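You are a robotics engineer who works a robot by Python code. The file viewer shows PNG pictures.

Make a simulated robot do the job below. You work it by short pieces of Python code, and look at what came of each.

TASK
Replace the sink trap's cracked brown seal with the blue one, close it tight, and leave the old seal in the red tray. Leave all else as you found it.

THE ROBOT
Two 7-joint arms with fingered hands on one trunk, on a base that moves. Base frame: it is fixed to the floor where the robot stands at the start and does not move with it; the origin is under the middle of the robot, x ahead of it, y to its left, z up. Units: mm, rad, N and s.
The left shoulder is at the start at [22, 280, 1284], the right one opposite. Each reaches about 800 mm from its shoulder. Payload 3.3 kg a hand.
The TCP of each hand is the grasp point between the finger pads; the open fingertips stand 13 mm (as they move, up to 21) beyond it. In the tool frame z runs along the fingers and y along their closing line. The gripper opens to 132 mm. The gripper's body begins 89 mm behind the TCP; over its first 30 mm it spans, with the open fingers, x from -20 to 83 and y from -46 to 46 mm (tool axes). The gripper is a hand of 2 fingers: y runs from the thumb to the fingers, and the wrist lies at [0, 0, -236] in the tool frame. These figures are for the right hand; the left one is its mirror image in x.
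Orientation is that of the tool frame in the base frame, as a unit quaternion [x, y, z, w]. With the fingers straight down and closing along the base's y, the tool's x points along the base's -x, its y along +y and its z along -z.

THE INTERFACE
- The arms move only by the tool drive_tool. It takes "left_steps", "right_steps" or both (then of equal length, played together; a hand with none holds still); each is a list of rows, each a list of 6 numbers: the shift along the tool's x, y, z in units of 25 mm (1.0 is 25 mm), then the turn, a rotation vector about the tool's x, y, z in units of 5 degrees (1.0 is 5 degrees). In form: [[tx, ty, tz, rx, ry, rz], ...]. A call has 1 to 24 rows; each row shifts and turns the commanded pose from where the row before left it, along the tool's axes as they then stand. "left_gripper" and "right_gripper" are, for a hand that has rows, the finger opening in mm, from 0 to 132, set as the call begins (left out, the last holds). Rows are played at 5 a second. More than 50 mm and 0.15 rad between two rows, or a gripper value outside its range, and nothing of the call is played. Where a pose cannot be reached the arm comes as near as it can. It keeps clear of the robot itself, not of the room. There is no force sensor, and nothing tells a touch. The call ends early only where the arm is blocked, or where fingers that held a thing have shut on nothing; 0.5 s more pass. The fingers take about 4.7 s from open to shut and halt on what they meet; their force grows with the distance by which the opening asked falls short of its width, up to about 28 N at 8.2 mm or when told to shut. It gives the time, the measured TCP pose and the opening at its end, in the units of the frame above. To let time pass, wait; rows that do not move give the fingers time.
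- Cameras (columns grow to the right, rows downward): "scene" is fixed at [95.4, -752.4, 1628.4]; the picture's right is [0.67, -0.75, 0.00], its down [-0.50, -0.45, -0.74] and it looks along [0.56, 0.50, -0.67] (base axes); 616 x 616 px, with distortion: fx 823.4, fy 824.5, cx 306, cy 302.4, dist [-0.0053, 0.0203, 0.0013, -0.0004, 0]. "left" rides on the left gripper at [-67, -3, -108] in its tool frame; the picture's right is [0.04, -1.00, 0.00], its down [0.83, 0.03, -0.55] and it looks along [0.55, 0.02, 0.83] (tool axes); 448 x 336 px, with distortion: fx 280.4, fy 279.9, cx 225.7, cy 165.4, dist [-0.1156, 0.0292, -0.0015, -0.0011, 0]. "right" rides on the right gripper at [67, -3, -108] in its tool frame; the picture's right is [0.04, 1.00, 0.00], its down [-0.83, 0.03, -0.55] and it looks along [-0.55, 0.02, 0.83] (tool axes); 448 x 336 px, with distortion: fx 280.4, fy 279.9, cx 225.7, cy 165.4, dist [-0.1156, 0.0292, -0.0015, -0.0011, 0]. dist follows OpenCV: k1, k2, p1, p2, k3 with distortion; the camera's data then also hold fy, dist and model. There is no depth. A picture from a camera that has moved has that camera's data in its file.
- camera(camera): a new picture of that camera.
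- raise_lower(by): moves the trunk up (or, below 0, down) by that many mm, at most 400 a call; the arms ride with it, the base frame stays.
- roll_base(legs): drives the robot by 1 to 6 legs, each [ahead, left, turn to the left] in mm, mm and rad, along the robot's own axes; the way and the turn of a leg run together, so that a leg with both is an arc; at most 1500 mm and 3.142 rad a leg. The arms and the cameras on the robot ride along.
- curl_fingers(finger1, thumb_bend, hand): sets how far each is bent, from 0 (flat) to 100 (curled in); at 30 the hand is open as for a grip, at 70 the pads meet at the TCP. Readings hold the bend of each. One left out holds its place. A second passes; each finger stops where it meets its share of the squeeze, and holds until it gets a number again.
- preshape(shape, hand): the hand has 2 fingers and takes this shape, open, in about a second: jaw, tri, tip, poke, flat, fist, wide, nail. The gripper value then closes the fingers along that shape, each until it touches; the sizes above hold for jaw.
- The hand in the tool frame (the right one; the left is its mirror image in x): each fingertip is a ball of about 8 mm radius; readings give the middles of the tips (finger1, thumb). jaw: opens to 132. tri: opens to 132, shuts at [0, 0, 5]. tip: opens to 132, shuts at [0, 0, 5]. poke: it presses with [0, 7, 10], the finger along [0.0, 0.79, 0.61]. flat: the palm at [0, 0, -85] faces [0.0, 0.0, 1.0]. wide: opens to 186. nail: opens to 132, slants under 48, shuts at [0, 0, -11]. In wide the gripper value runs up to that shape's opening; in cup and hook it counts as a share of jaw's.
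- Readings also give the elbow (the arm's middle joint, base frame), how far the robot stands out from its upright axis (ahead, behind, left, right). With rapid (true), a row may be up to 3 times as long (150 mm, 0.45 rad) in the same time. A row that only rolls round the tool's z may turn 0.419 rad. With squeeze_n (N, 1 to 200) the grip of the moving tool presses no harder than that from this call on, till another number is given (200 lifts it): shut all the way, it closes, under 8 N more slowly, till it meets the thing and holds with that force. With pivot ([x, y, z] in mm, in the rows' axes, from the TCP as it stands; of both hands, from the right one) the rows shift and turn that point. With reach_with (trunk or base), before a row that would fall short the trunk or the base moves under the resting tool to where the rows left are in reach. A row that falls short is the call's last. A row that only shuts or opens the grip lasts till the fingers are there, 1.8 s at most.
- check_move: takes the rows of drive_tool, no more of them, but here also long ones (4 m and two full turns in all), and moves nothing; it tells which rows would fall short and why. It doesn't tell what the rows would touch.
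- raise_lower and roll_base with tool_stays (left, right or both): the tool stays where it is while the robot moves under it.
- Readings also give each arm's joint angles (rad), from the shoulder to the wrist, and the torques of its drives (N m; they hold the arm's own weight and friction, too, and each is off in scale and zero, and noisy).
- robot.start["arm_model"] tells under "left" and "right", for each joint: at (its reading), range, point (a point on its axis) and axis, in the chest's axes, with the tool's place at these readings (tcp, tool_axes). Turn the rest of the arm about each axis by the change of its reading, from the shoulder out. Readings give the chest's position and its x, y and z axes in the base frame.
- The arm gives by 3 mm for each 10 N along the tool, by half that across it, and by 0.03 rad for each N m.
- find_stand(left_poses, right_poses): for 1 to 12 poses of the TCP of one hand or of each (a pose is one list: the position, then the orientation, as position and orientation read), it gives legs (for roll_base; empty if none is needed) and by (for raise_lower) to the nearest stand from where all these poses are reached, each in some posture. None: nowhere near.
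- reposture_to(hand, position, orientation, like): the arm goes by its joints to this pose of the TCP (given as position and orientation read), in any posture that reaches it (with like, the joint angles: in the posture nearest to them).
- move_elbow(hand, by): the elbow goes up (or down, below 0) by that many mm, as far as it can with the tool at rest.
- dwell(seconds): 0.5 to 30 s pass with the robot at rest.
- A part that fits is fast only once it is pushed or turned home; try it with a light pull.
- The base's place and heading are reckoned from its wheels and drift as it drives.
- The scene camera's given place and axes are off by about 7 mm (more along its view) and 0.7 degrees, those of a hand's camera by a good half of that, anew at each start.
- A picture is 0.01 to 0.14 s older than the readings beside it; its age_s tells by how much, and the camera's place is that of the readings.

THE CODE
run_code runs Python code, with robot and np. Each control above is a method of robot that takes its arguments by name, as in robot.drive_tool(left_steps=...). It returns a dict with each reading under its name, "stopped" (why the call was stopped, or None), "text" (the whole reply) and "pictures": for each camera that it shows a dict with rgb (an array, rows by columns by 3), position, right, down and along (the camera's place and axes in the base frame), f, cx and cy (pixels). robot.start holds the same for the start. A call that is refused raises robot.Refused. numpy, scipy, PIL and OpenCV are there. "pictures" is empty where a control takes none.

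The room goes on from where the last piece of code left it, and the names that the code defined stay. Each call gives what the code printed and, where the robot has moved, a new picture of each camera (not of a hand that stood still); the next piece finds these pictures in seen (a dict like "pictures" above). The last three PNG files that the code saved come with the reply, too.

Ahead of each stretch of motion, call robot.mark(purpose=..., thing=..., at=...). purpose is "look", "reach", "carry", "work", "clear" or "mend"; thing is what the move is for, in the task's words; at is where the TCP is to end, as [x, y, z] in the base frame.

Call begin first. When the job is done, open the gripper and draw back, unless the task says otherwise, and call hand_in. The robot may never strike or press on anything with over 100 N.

Request:
begin()

```text
The code runs in /workdir/runs/start0.
clock: 0.0
left_position: [282.4, -29.9, 1141.8]
left_orientation: [-0.001, 1.0, 0.001, 0.0]
left_grip_width: 132.0
left_shape: jaw
left_bend: [30.0, 30.0]
left_fingertips: [[-0.3, 74.0, 5.2], [-0.5, -75.0, 5.5]]
left_joint angles: [2.199, -0.244, -1.573, 1.51, -1.438, 0.607, -1.346]
left_joint torques: [13.6, 4.91, 4.47, -1.93, 0.1, -0.04, -0.05]
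left_elbow: [247.4, 180.5, 1444.9]
right_position: [274.1, -384.2, 1099.3]
right_orientation: [0.0, 1.0, 0.001, -0.002]
right_grip_width: 131.8
right_shape: jaw
right_bend: [30.0, 30.0]
right_fingertips: [[-0.1, 74.4, 6.0], [-0.2, -73.7, 5.3]]
right_joint angles: [-0.264, 2.285, 0.382, 2.316, -1.084, 0.496, 1.11]
right_joint torques: [7.19, 6.95, 3.97, -2.35, -0.06, 0.02, -0.04]
right_elbow: [98.8, -494.0, 1465.1]
trunk travel left (down, up): [-565.0, 196.0]
robot x, y, heading: [0.2, -2.6, -0.001]
stands out: [374.0, 280.0, 341.0, 572.0]
chest position: [4.8, -3.4, 1284.2]
chest axes: [[0.9999, 0.0, -0.0113], [0.0, 1.0, 0.0022], [0.0113, -0.0022, 0.9999]]
at 0 s; pictures: scene, right, left
```

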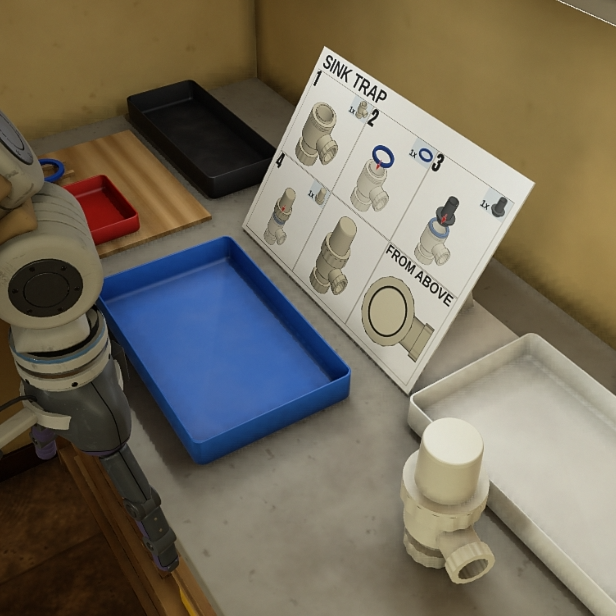

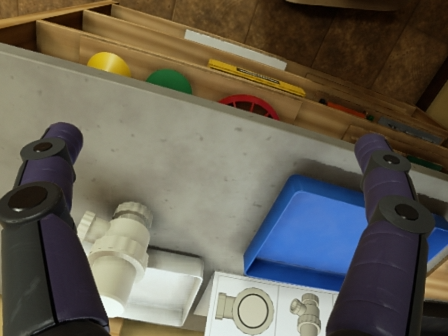

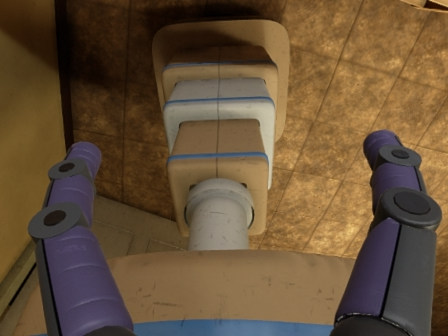

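```python
from PIL import Image
import cv2, json
s=robot.start
for k,v in s.items():
    if k not in('pictures',): print(k, v if k!='text' else '')
for k,p in s['pictures'].items():
    print(k,{a:b for a,b in p.items() if a!='rgb'})
im=Image.fromarray(s['pictures']['scene']['rgb'])
im.crop((230,30,550,400)).resize((1280,1480),Image.LANCZOS).save('card.png')
im.crop((370,390,530,610)).resize((960,1320),Image.LANCZOS).save('trap.png')
im.crop((0,70,300,300)).resize((1200,920),Image.LANCZOS).save('tray.png')
```

```text
stopped None
text 
clock 0.0
left_position [282.4, -29.9, 1141.8]
left_orientation [-0.001, 1.0, 0.001, 0.0]
left_grip_width 132.0
left_shape jaw
left_bend [30.0, 30.0]
left_fingertips [[-0.3, 74.0, 5.2], [-0.5, -75.0, 5.5]]
left_joint angles [2.199, -0.244, -1.573, 1.51, -1.438, 0.607, -1.346]
left_joint torques [13.6, 4.91, 4.47, -1.93, 0.1, -0.04, -0.05]
left_elbow [247.4, 180.5, 1444.9]
right_position [274.1, -384.2, 1099.3]
right_orientation [0.0, 1.0, 0.001, -0.002]
right_grip_width 131.8
right_shape jaw
right_bend [30.0, 30.0]
right_fingertips [[-0.1, 74.4, 6.0], [-0.2, -73.7, 5.3]]
right_joint angles [-0.264, 2.285, 0.382, 2.316, -1.084, 0.496, 1.11]
right_joint torques [7.19, 6.95, 3.97, -2.35, -0.06, 0.02, -0.04]
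right_elbow [98.8, -494.0, 1465.1]
trunk travel left (down, up) [-565.0, 196.0]
robot x, y, heading [0.2, -2.6, -0.001]
stands out [374.0, 280.0, 341.0, 572.0]
chest position [4.8, -3.4, 1284.2]
chest axes [[0.9999, 0.0, -0.0113], [0.0, 1.0, 0.0022], [0.0113, -0.0022, 0.9999]]
arm_model {'left': {'at': [2.19981, -0.24417, -1.57324, 1.51058, -1.43745, 0.6065, -1.34547], 'range': [[-1.15192, 2.96706], [-0.40143, 2.56563], [-2.56563, 2.56563], [0.03491, 2.51327], [-1.46608, 1.46608], [-2.00713, 2.00713], [-3.00197, 3.00197]], 'point': [[16.5, 216.9, 0.5], [16.5, 283.0, 0.3], [84.9, 262.0, 50.4], [239.0, 185.5, 163.3], [232.5, -14.4, 158.4], [272.6, -23.6, 100.8], [273.3, -23.8, 45.8]], 'axis': [[0.0, -1.0, 0.0022], [-0.5906, 0.0018, 0.807], [-0.783, 0.2405, -0.5736], [0.5911, 0.0007, -0.8066], [-0.7933, 0.1816, -0.5812], [0.2234, 0.9747, -0.0003], [-0.0132, 0.0034, 0.9999]], 'slides': [False, False, False, False, False, False, False], 'tcp': [275.7, -24.4, -135.5], 'tool_axes': [[-0.9999, 0.0, -0.0132], [0.0, 1.0, -0.0034], [0.0132, -0.0034, -0.9999]]}, 'right': {'at': [-0.26389, 2.28394, 0.38153, 2.3164, -1.08367, 0.49567, 1.1102], 'range': [[-1.15192, 2.96706], [-0.40143, 2.56563], [-2.56563, 2.56563], [0.03491, 2.51327], [-1.46608, 1.46608], [-2.00713, 2.00713], [-3.00197, 3.00197]], 'point': [[16.5, -211.4, 1.4], [16.4, -277.4, 1.5], [31.2, -343.4, 56.9], [93.1, -490.4, 186.9], [233.5, -364.6, 120.3], [264.5, -379.7, 58.5], [265.2, -379.9, 3.5]], 'axis': [[0.0, -1.0, 0.0022], [-0.9661, 0.0006, 0.2581], [0.1689, -0.755, 0.6336], [-0.1785, 0.6088, 0.773], [0.7816, -0.3894, 0.4872], [0.4446, 0.8957, 0.0027], [0.0131, -0.0035, -0.9999]], 'slides': [False, False, False, False, False, False, False], 'tcp': [267.6, -380.6, -177.9], 'tool_axes': [[-0.9999, 0.0001, -0.0131], [0.0001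, 1.0, -0.0034], [0.0131, -0.0035, -0.9999]]}}
scene {'position': array([  95.4, -752.4, 1628.4]), 'right': array([ 0.6662, -0.7458,  0.    ]), 'down': array([-0.4982, -0.445 , -0.7442]), 'along': array([ 0.555 ,  0.4958, -0.668 ]), 'f': 823.4, 'cx': 306.0, 'cy': 302.4, 'fy': 824.5, 'dist': array([-0.0053,  0.0203,  0.0013, -0.0004,  0.    ]), 'model': 'radial', 'age_s': 0.113}
right {'position': array([ 208. , -387.1, 1207.8]), 'right': array([-4.180e-02,  9.992e-01,  2.000e-04]), 'down': array([0.8325, 0.0347, 0.5529]), 'along': array([ 0.5524,  0.0233, -0.8333]), 'f': 280.4, 'cx': 225.7, 'cy': 165.4, 'fy': 279.9, 'dist': array([-0.1156,  0.0292, -0.0015, -0.0011,  0.    ]), 'model': 'radial', 'age_s': 0.108}
left {'position': array([ 349.3,  -32.9, 1252. ]), 'right': array([-0.0409, -0.9992, -0.001 ]), 'down': array([-0.8319,  0.0336,  0.5539]), 'along': array([-0.5534,  0.0235, -0.8326]), 'f': 280.4, 'cx': 225.7, 'cy': 165.4, 'fy': 279.9, 'dist': array([-0.1156,  0.0292, -0.0015, -0.0011,  0.    ]), 'model': 'radial', 'age_s': 0.125}
at 0 s; pictures: card.png, trap.png, tray.png
```

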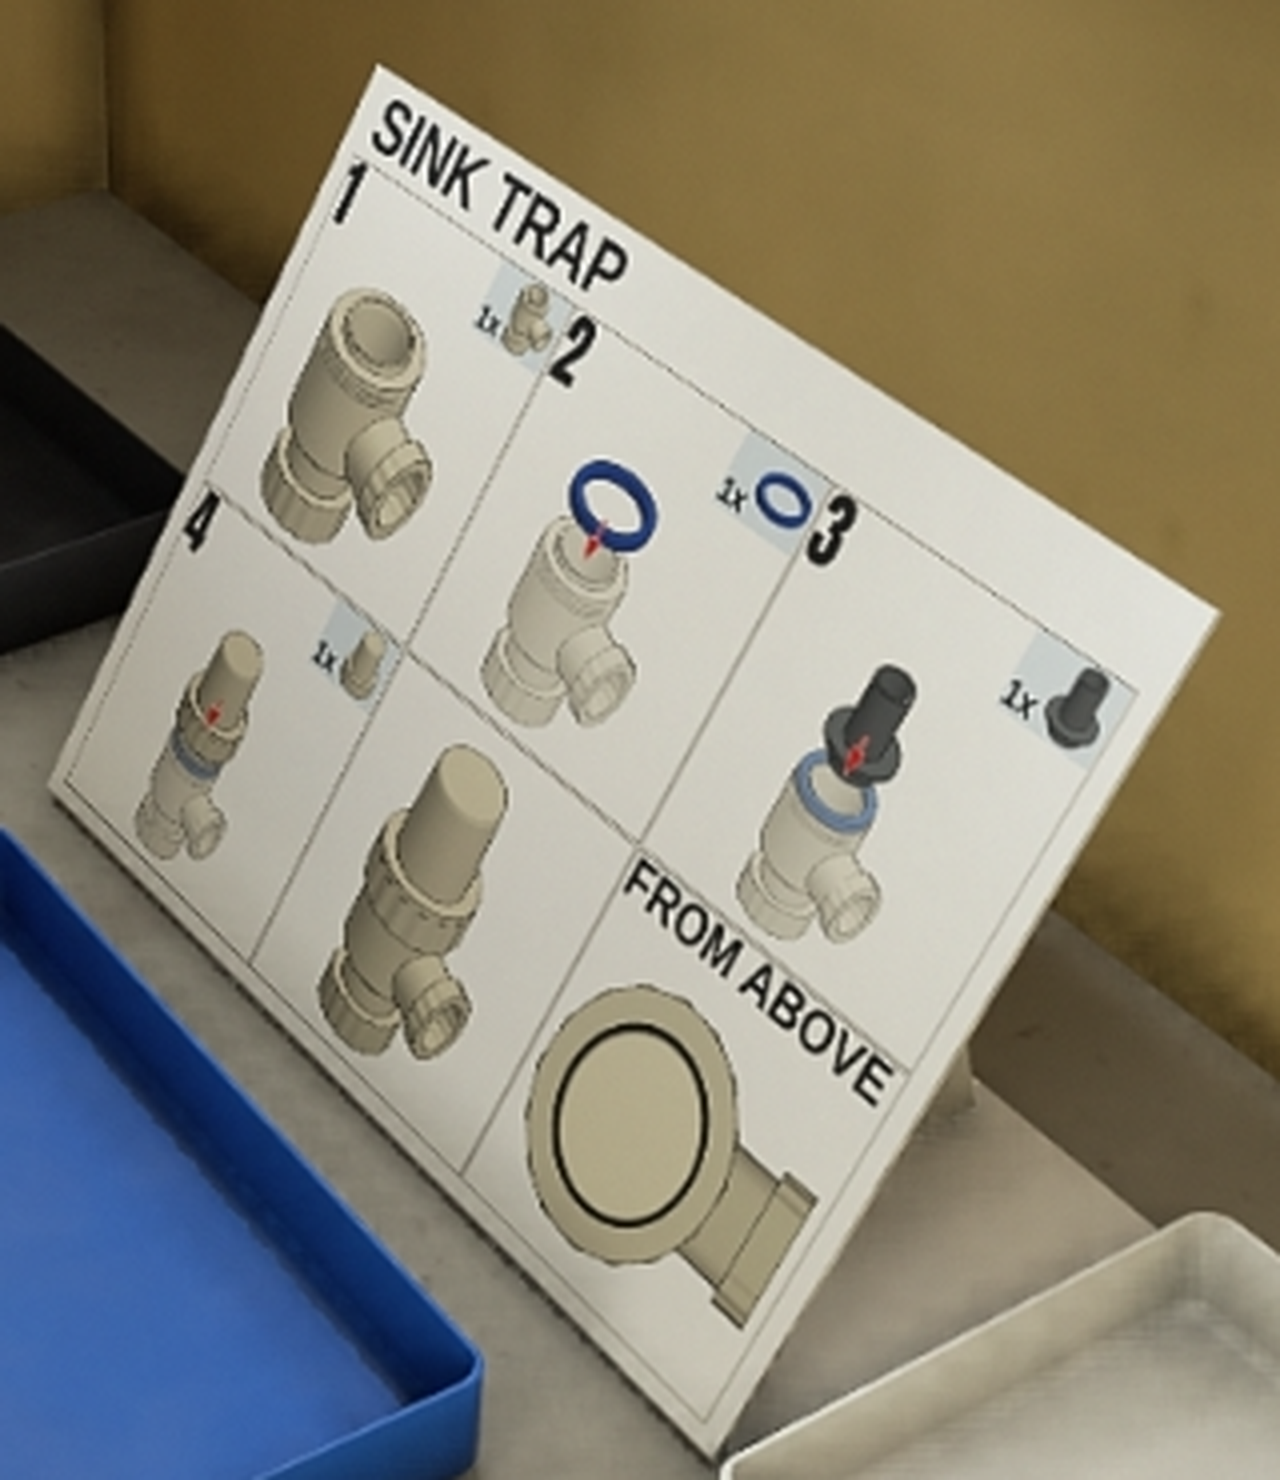

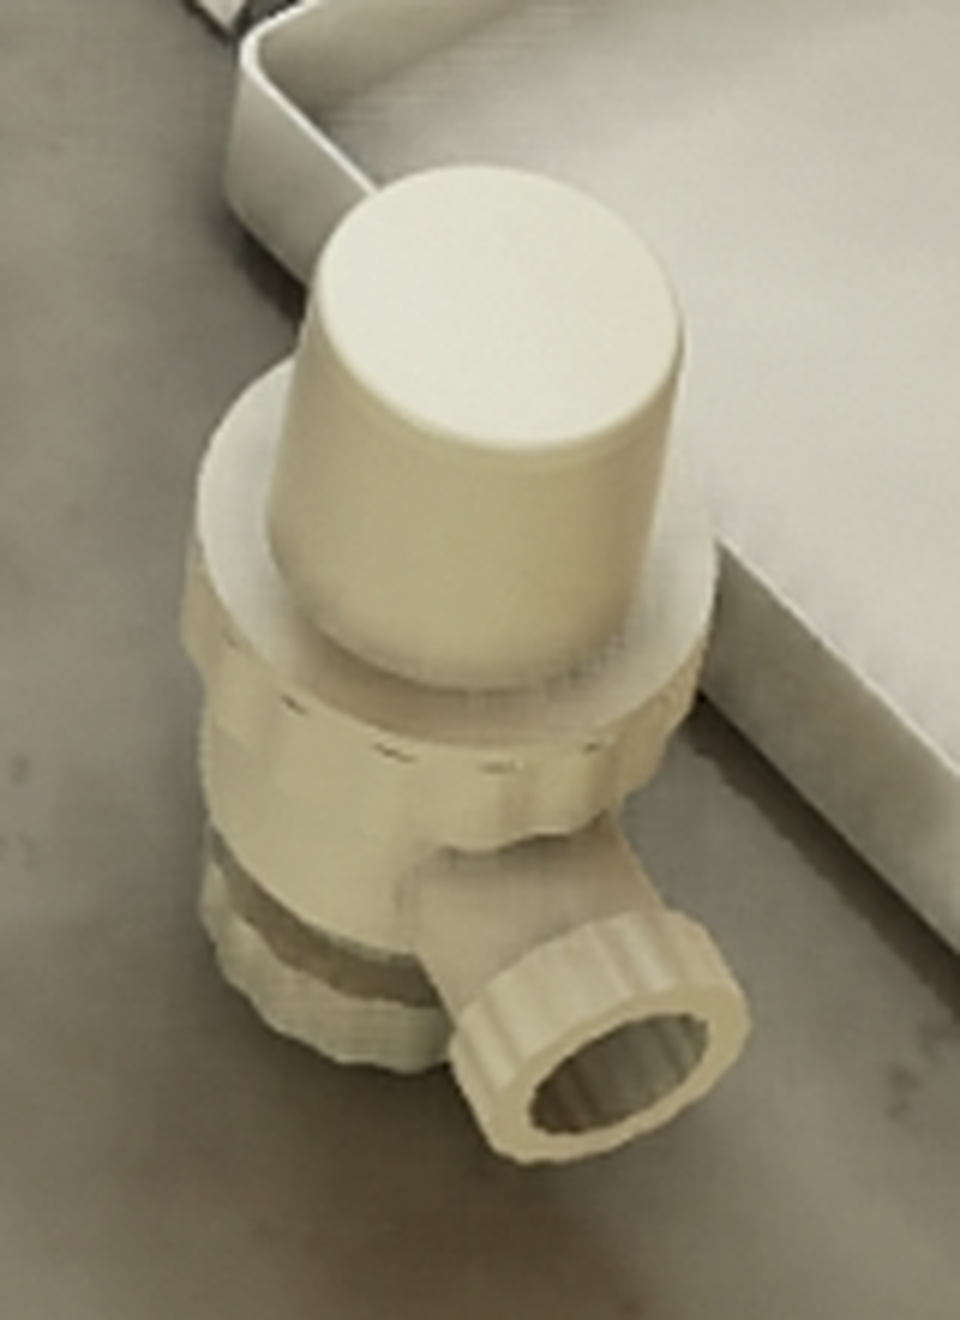

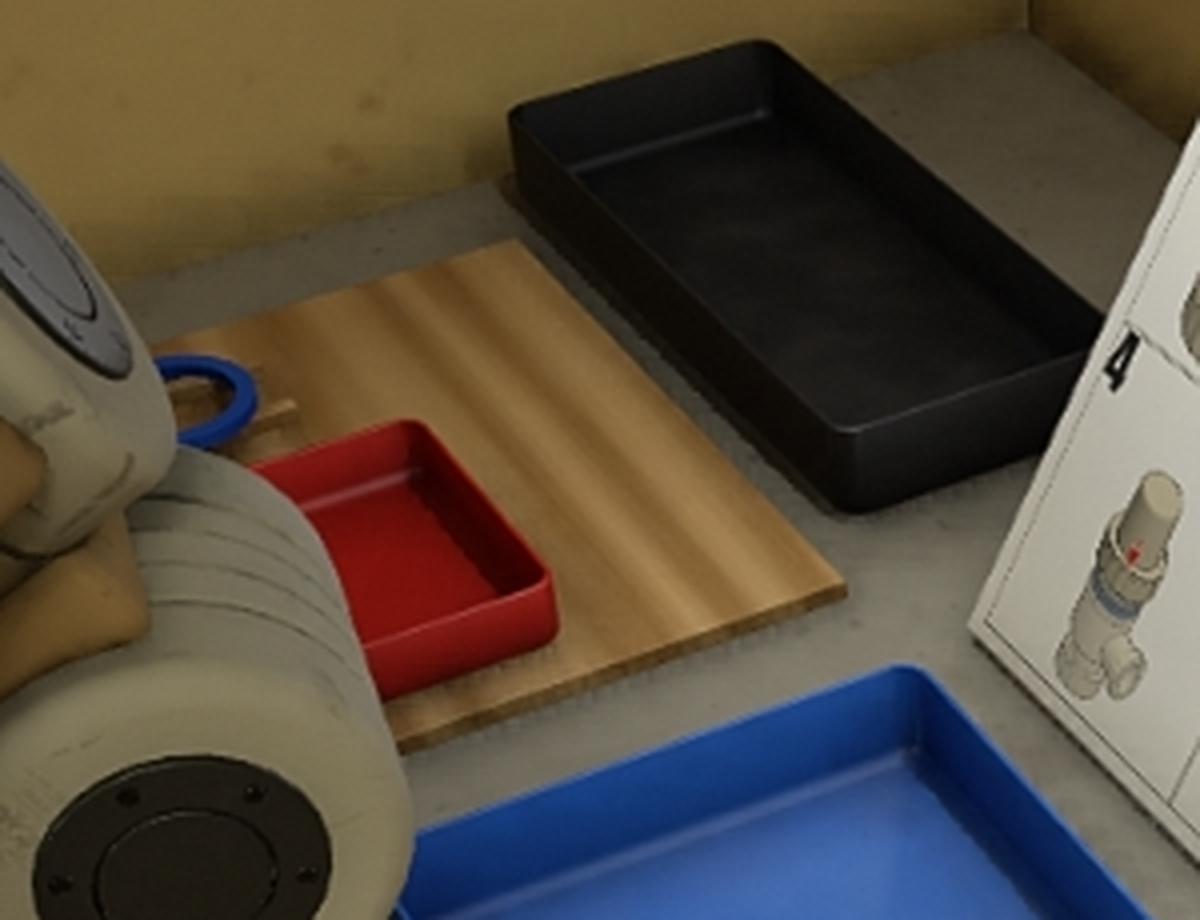

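```python
from scipy.spatial.transform import Rotation as Rot
from scipy.optimize import least_squares
np.set_printoptions(precision=2,suppress=True,linewidth=160)
def Kof(p): return np.array([[p['f'],0,p['cx']],[0,p.get('fy',p['f']),p['cy']],[0,0,1.]])
def Rof(p): return np.array([p['right'],p['down'],p['along']],float)
def ray(p,uv):
    n=cv2.undistortPointsIter(np.array([[uv]],float),Kof(p),np.array(p['dist'],float),None,None,(3,50,1e-9))[0,0]
    d=Rof(p).T@np.array([n[0],n[1],1.]); return np.array(p['position'],float),d/np.linalg.norm(d)
def proj(p,X):
    X=np.atleast_2d(np.array(X,float)); c=(X-np.array(p['position']))@Rof(p).T
    return cv2.projectPoints(c,np.zeros(3),np.zeros(3),Kof(p),np.array(p['dist'],float))[0][:,0]
def onz(p,uv,z):
    o,d=ray(p,uv); return o+d*(z-o[2])/d[2]
def tri(*obs):
    A=np.zeros((3,3));b=np.zeros(3);rs=[]
    for p,uv in obs:
        o,d=ray(p,uv);M=np.eye(3)-np.outer(d,d);A+=M;b+=M@o;rs.append((o,M))
    X=np.linalg.solve(A,b); return X,[round(float(np.linalg.norm(M@(X-o))),1) for o,M in rs]
from PIL import ImageDraw
def zoom(p,box,sc,name,pts=None,grid=10,gamma=1.0):
    a=p['rgb'] if isinstance(p,dict) else p
    if gamma!=1.0: a=(255*(a/255.)**gamma).astype(np.uint8)
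    im=Image.fromarray(a).crop(box); im=im.resize((im.width*sc,im.height*sc),Image.BICUBIC); d=ImageDraw.Draw(im)
    if grid:
        for x in range((box[0]//grid+1)*grid,box[2],grid):
            X=(x-box[0]+.5)*sc; d.line([(X,0),(X,8)],fill=(255,255,0)); d.text((X+2,8),str(x),fill=(255,255,0))
            for y in range((box[1]//grid+1)*grid,box[3],grid):
                Y=(y-box[1]+.5)*sc; d.ellipse([X-1,Y-1,X+1,Y+1],fill=(255,0,255))
        for y in range((box[1]//grid+1)*grid,box[3],grid):
            Y=(y-box[1]+.5)*sc; d.line([(0,Y),(8,Y)],fill=(255,255,0)); d.text((10,Y-5),str(y),fill=(255,255,0))
    if pts is not None:
        for u,v in pts:
            X=(u-box[0]+.5)*sc;Y=(v-box[1]+.5)*sc; d.ellipse([X-1.2,Y-1.2,X+1.2,Y+1.2],fill=(255,0,0))
    im.save(name)
S0=s['pictures']['scene'];R0=s['pictures']['right'];L0=s['pictures']['left']
zoom(R0,(50,150,350,336),5,'r0.png')
zoom(S0,(150,330,550,616),4,'s0.png',grid=20)
src=np.float32([[324,46],[535,182.5],[408,395],[242,228]])
H=cv2.getPerspectiveTransform(src,np.float32([[0,0],[1400,0],[1400,1050],[0,1050]]))
Image.fromarray(cv2.warpPerspective(S0['rgb'],H,(1400,1050),flags=cv2.INTER_CUBIC)).save('card.png')
```

```text
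at 0 s; pictures: r0.png, s0.png, card.png
```

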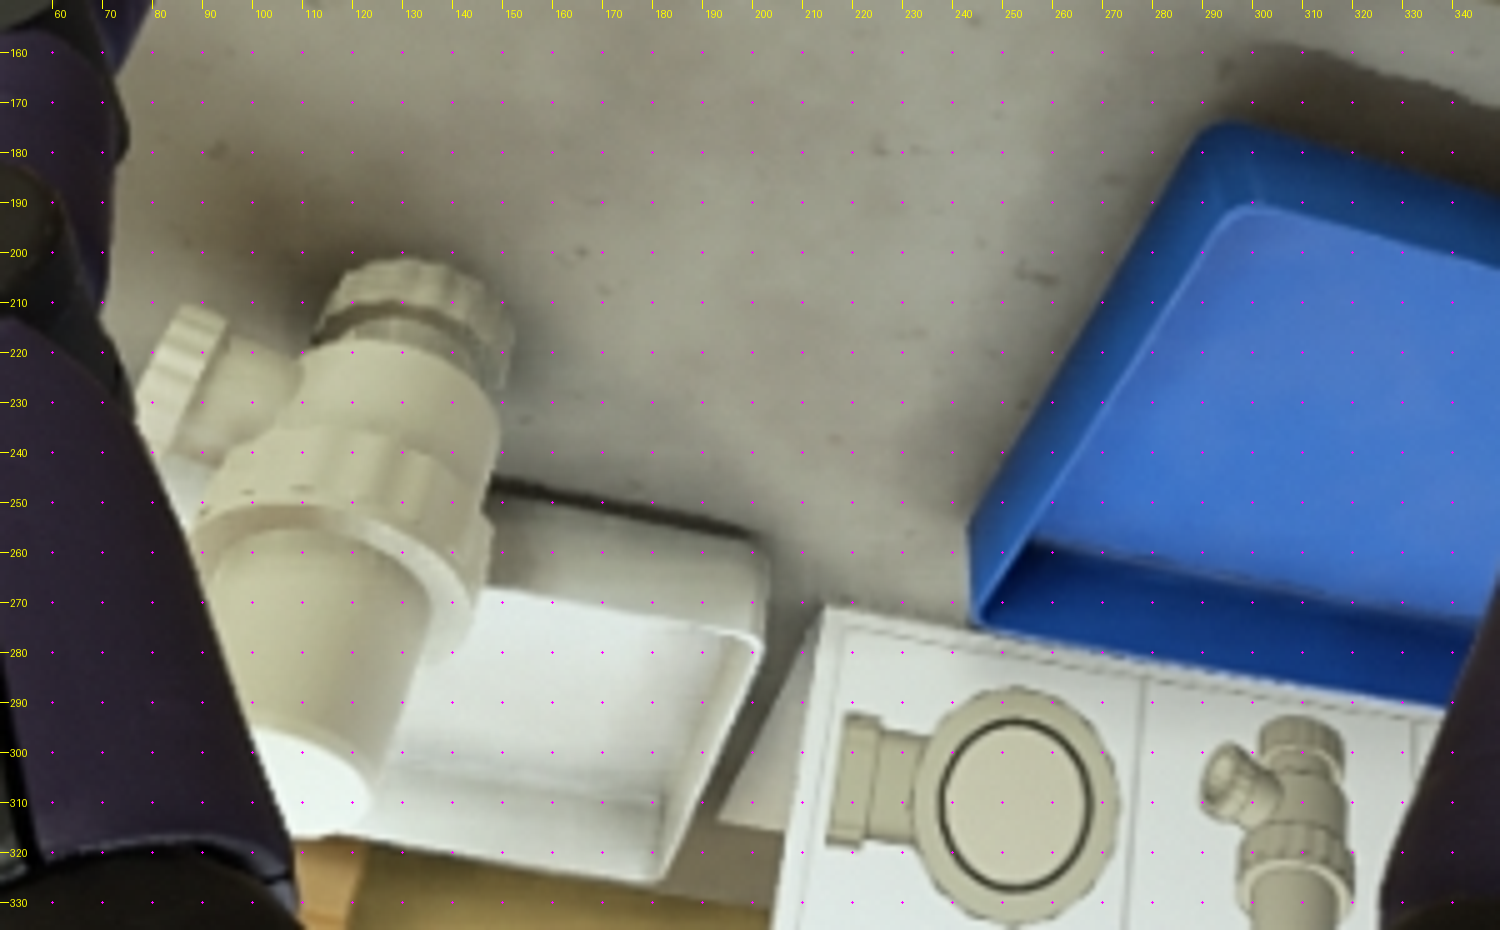

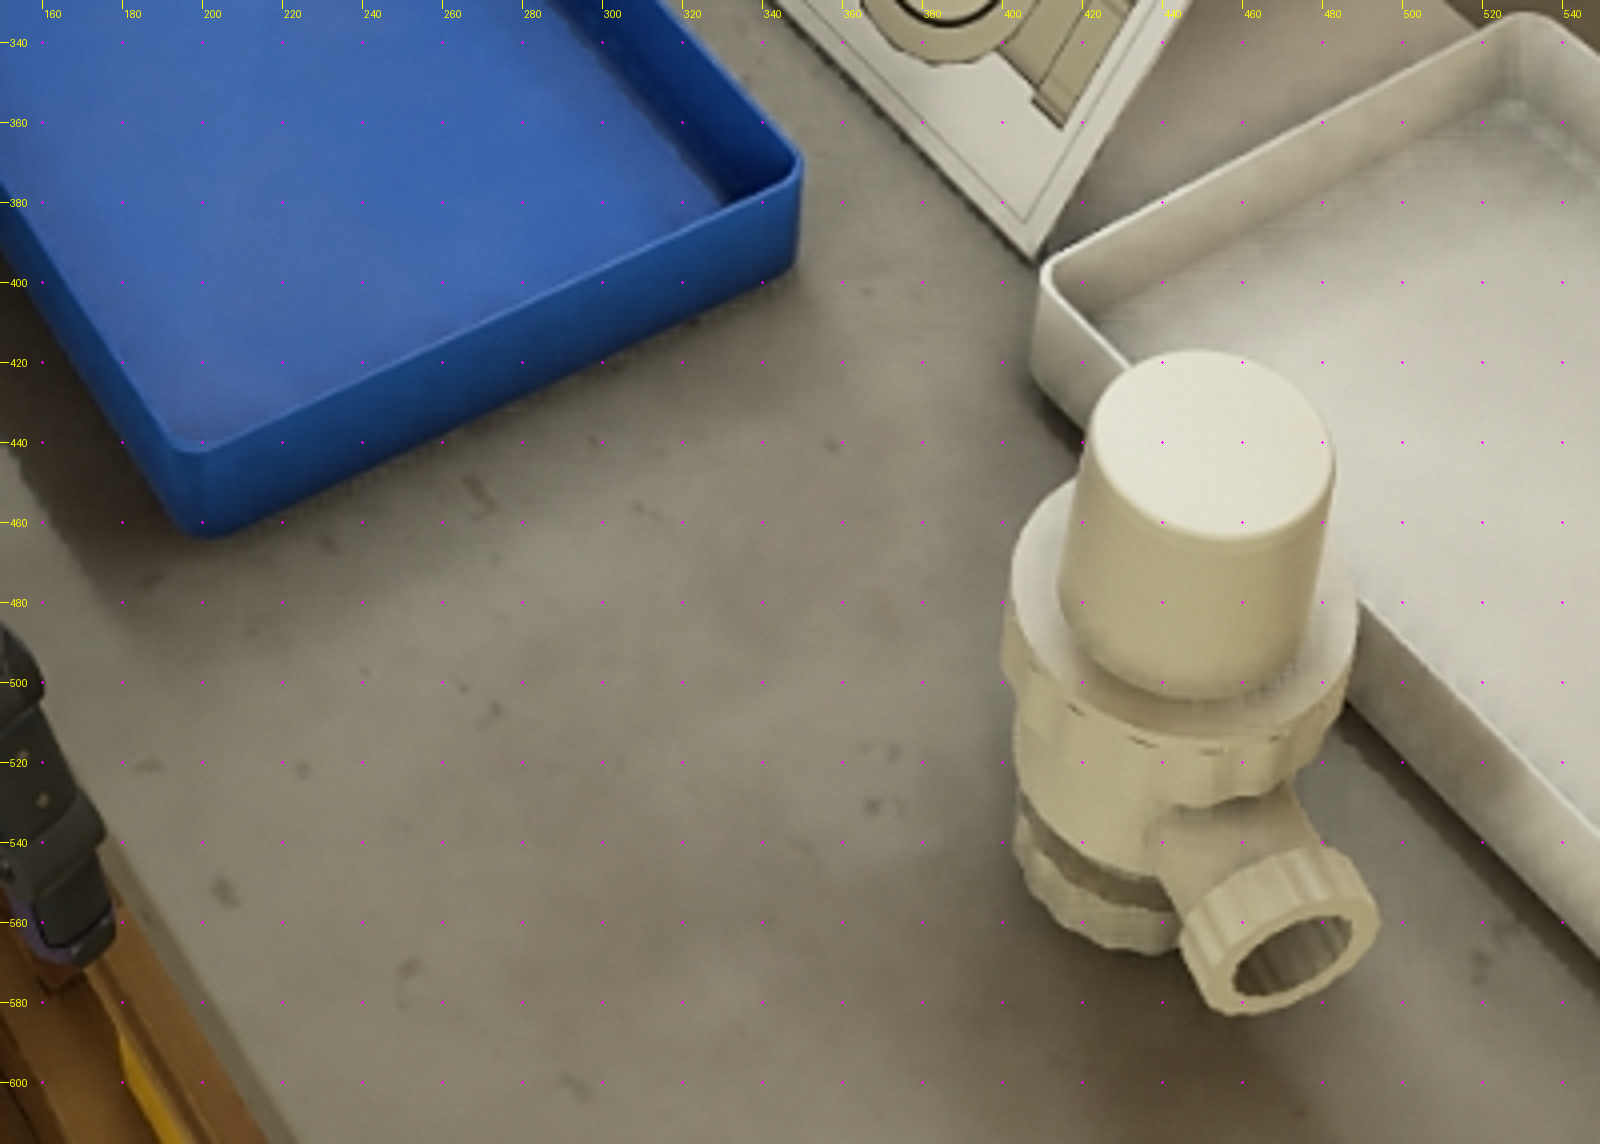

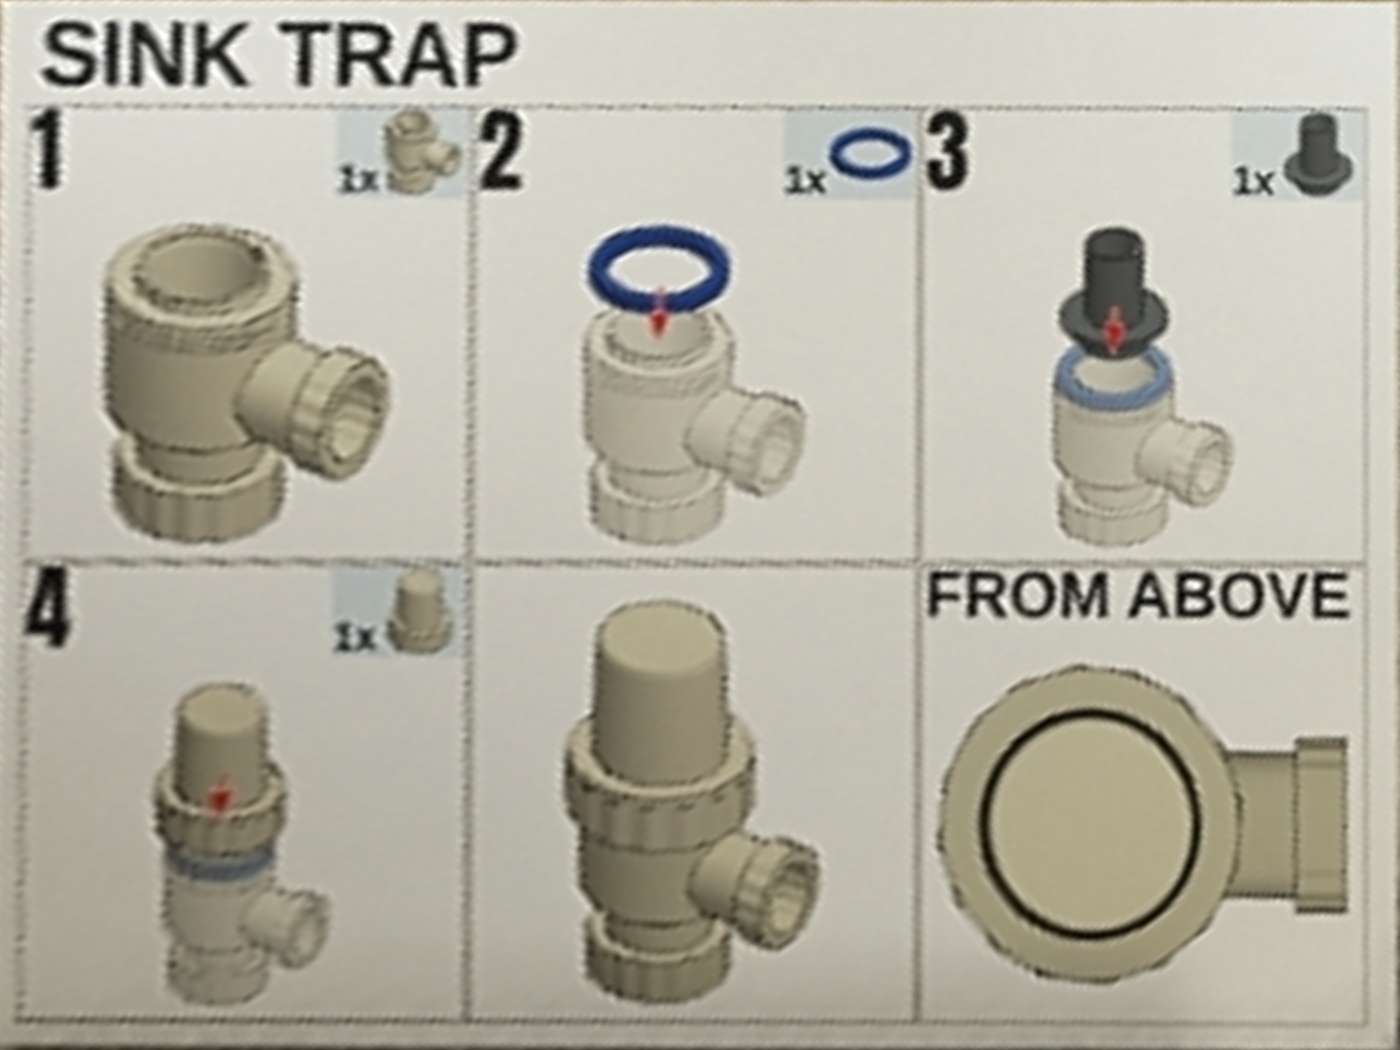

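```python
pairs=[((367.5,531),(166,200)),((373,517.5),(170.5,207.5)),((269,453),(256,204.5)),((273,507),(225.5,179)),((357.5,441),(216.5,237.5)),((407.5,394),(214.5,270.5)),((452.5,440.5),(104,306)),((205,552),(238,129))]
for a,b in pairs: print(a,tri((S0,a),(R0,b)))
zoom(R0,(0,0,448,200),3,'r0.png',grid=20)
zoom(L0,(0,0,448,336),3,'l0.png',grid=20)
zoom(S0,(0,0,616,616),2,'s0.png',grid=40,gamma=0.7)
```

```text
(367.5, 531) (array([ 507.94, -472.58,  859.96]), [2.2, 2.2])
(373, 517.5) (array([ 525.01, -466.48,  859.32]), [1.9, 1.9])
(269, 453) (array([ 508.98, -325.64,  864.33]), [1.0, 1.0])
(273, 507) (array([ 461.48, -377.32,  860.64]), [1.6, 1.6])
(357.5, 441) (array([ 593.8 , -388.39,  860.42]), [1.7, 1.7])
(407.5, 394) (array([ 689.58, -390.  ,  863.32]), [1.2, 1.2])
(452.5, 440.5) (array([ 549.68, -529.36, 1022.51]), [3.1, 3.1])
(205, 552) (array([ 373.83, -363.84,  863.67]), [2.1, 2.1])
at 0 s; pictures: r0.png, l0.png, s0.png
```

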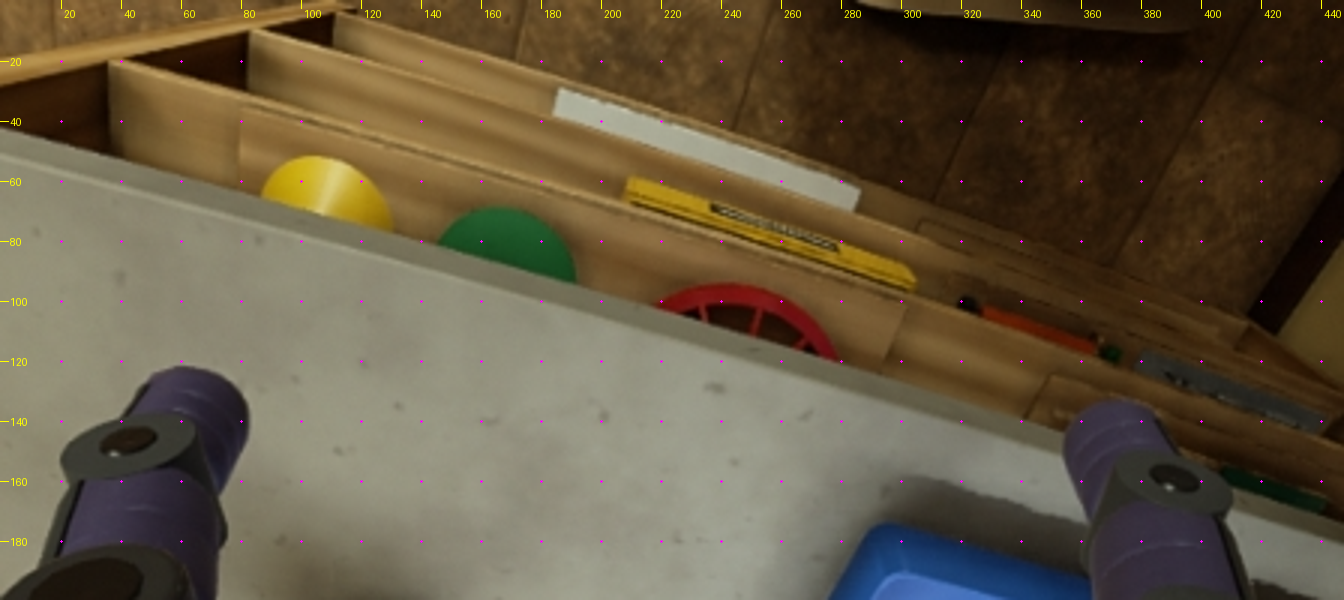

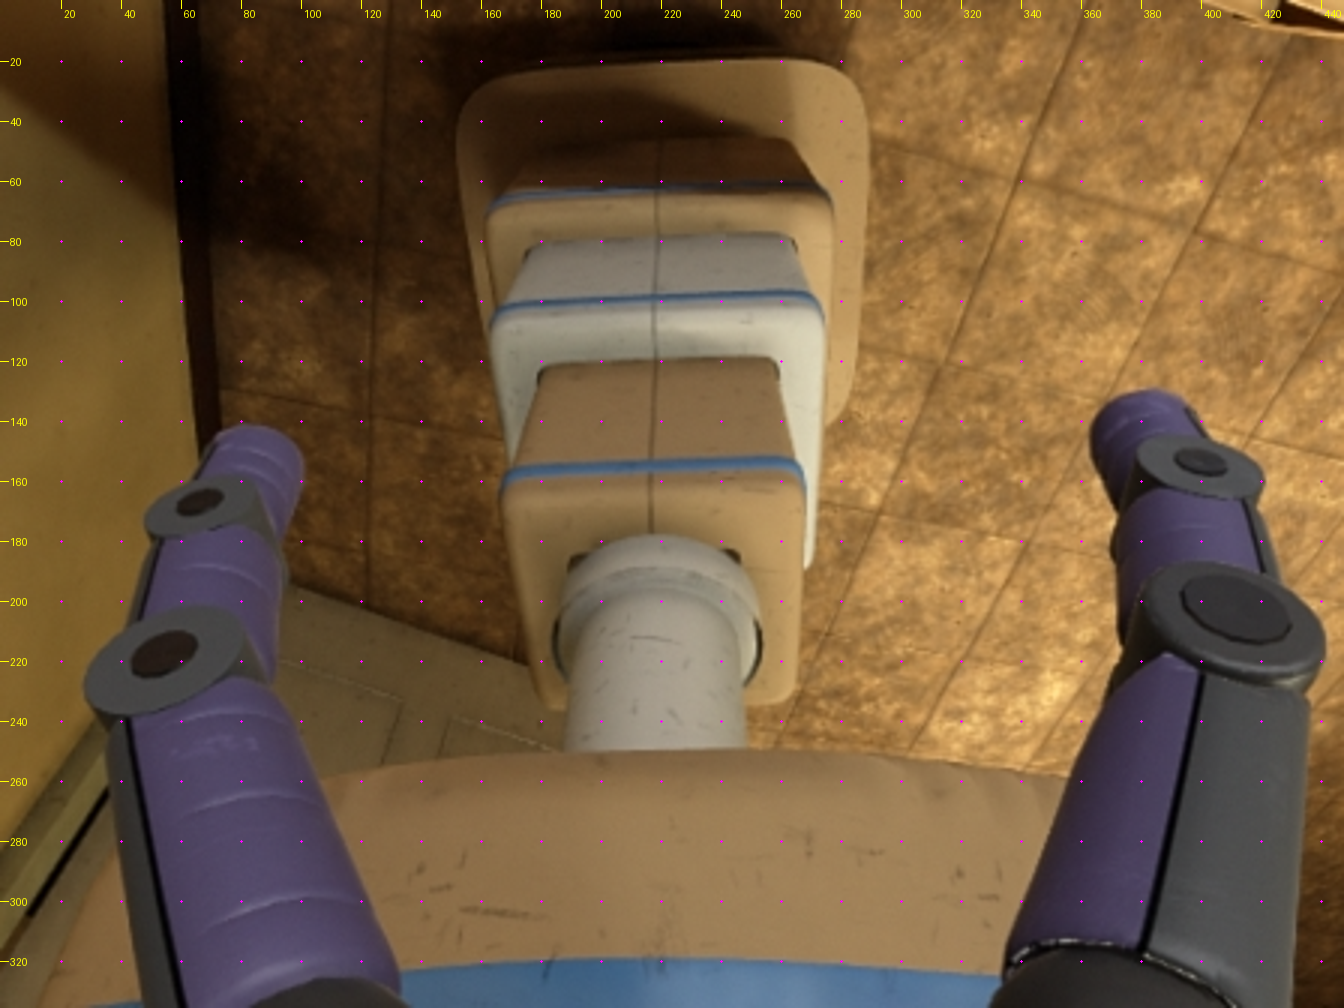

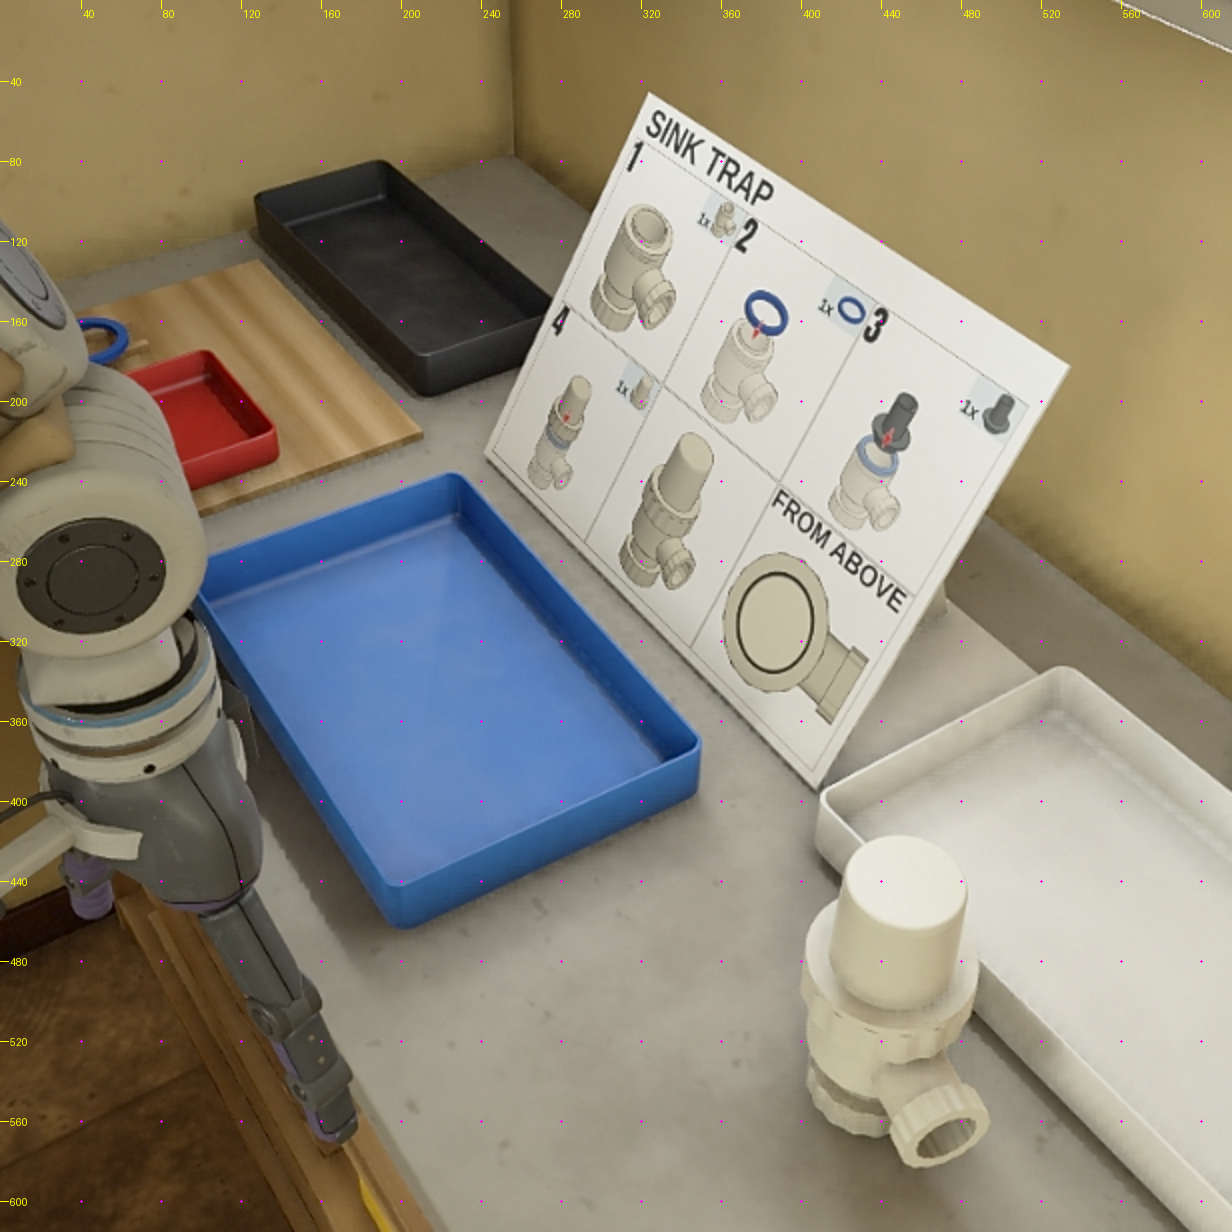

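```python
ZT=861
def ortho(p,z,xr,yr,res,name,grid=100):
    xs=np.arange(xr[1],xr[0],-res);ys=np.arange(yr[1],yr[0],-res)
    X,Y=np.meshgrid(xs,ys,indexing='ij');P=np.stack([X.ravel(),Y.ravel(),np.full(X.size,z)],1)
    c=(P-np.array(p['position']))@Rof(p).T; n=c[:,:2]/c[:,2:]; r2=(n**2).sum(1);k1,k2,p1,p2,_=p['dist']
    f=1+k1*r2+k2*r2**2
    u=(n[:,0]*f+2*p1*n[:,0]*n[:,1]+p2*(r2+2*n[:,0]**2))*p['f']+p['cx'];v=(n[:,1]*f+p1*(r2+2*n[:,1]**2)+2*p2*n[:,0]*n[:,1])*p['fy']+p['cy']
    u[c[:,2]<=0]=-10
    a=cv2.remap(p['rgb'],u.reshape(X.shape).astype('f4'),v.reshape(X.shape).astype('f4'),cv2.INTER_CUBIC)
    im=Image.fromarray(a);d=ImageDraw.Draw(im)
    for x in range(int(xr[0]//grid+1)*grid,int(xr[1]),grid):
        d.text((2,(xr[1]-x)/res-5),str(x),fill=(255,255,0))
        for y in range(int(yr[0]//grid+1)*grid,int(yr[1]),grid):
            U=(yr[1]-y)/res;V=(xr[1]-x)/res;d.ellipse([U-1.5,V-1.5,U+1.5,V+1.5],fill=(255,0,255));d.text((U-8,2),str(y),fill=(255,255,0))
    im.save(name);return a
ortho(S0,ZT,(200,1250),(-800,600),1,'o.png');ortho(R0,ZT,(100,1000),(-1000,200),1,'o2.png')
def circ(c,r,n=60): 
    t=np.linspace(0,2*np.pi,n,endpoint=False);return np.stack([c[0]+r*np.cos(t),c[1]+r*np.sin(t),np.full(n,c[2])],1)
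for z in (1010,1015,1020,1025): print(onz(S0,(452.5,441),z))
cx,cy=onz(S0,(452.5,441),1020)[:2]
pts=np.vstack([proj(S0,circ((cx,cy,z),r)) for z,r in[(1020,27),(967,29),(967,42),(940,43),(ZT,33)]])
zoom(S0,(380,400,520,600),6,'t.png',pts)
print('blue',onz(S0,(47,170),ZT+22),'red',onz(S0,(95,207),ZT+35))
```

```text
[ 555.35 -527.57 1010.  ]
[ 551.63 -529.38 1015.  ]
[ 547.91 -531.2  1020.  ]
[ 544.19 -533.02 1025.  ]
blue [673.84 337.93 883.  ] red [651.78 177.32 896.  ]
at 0 s; pictures: o.png, o2.png, t.png
```

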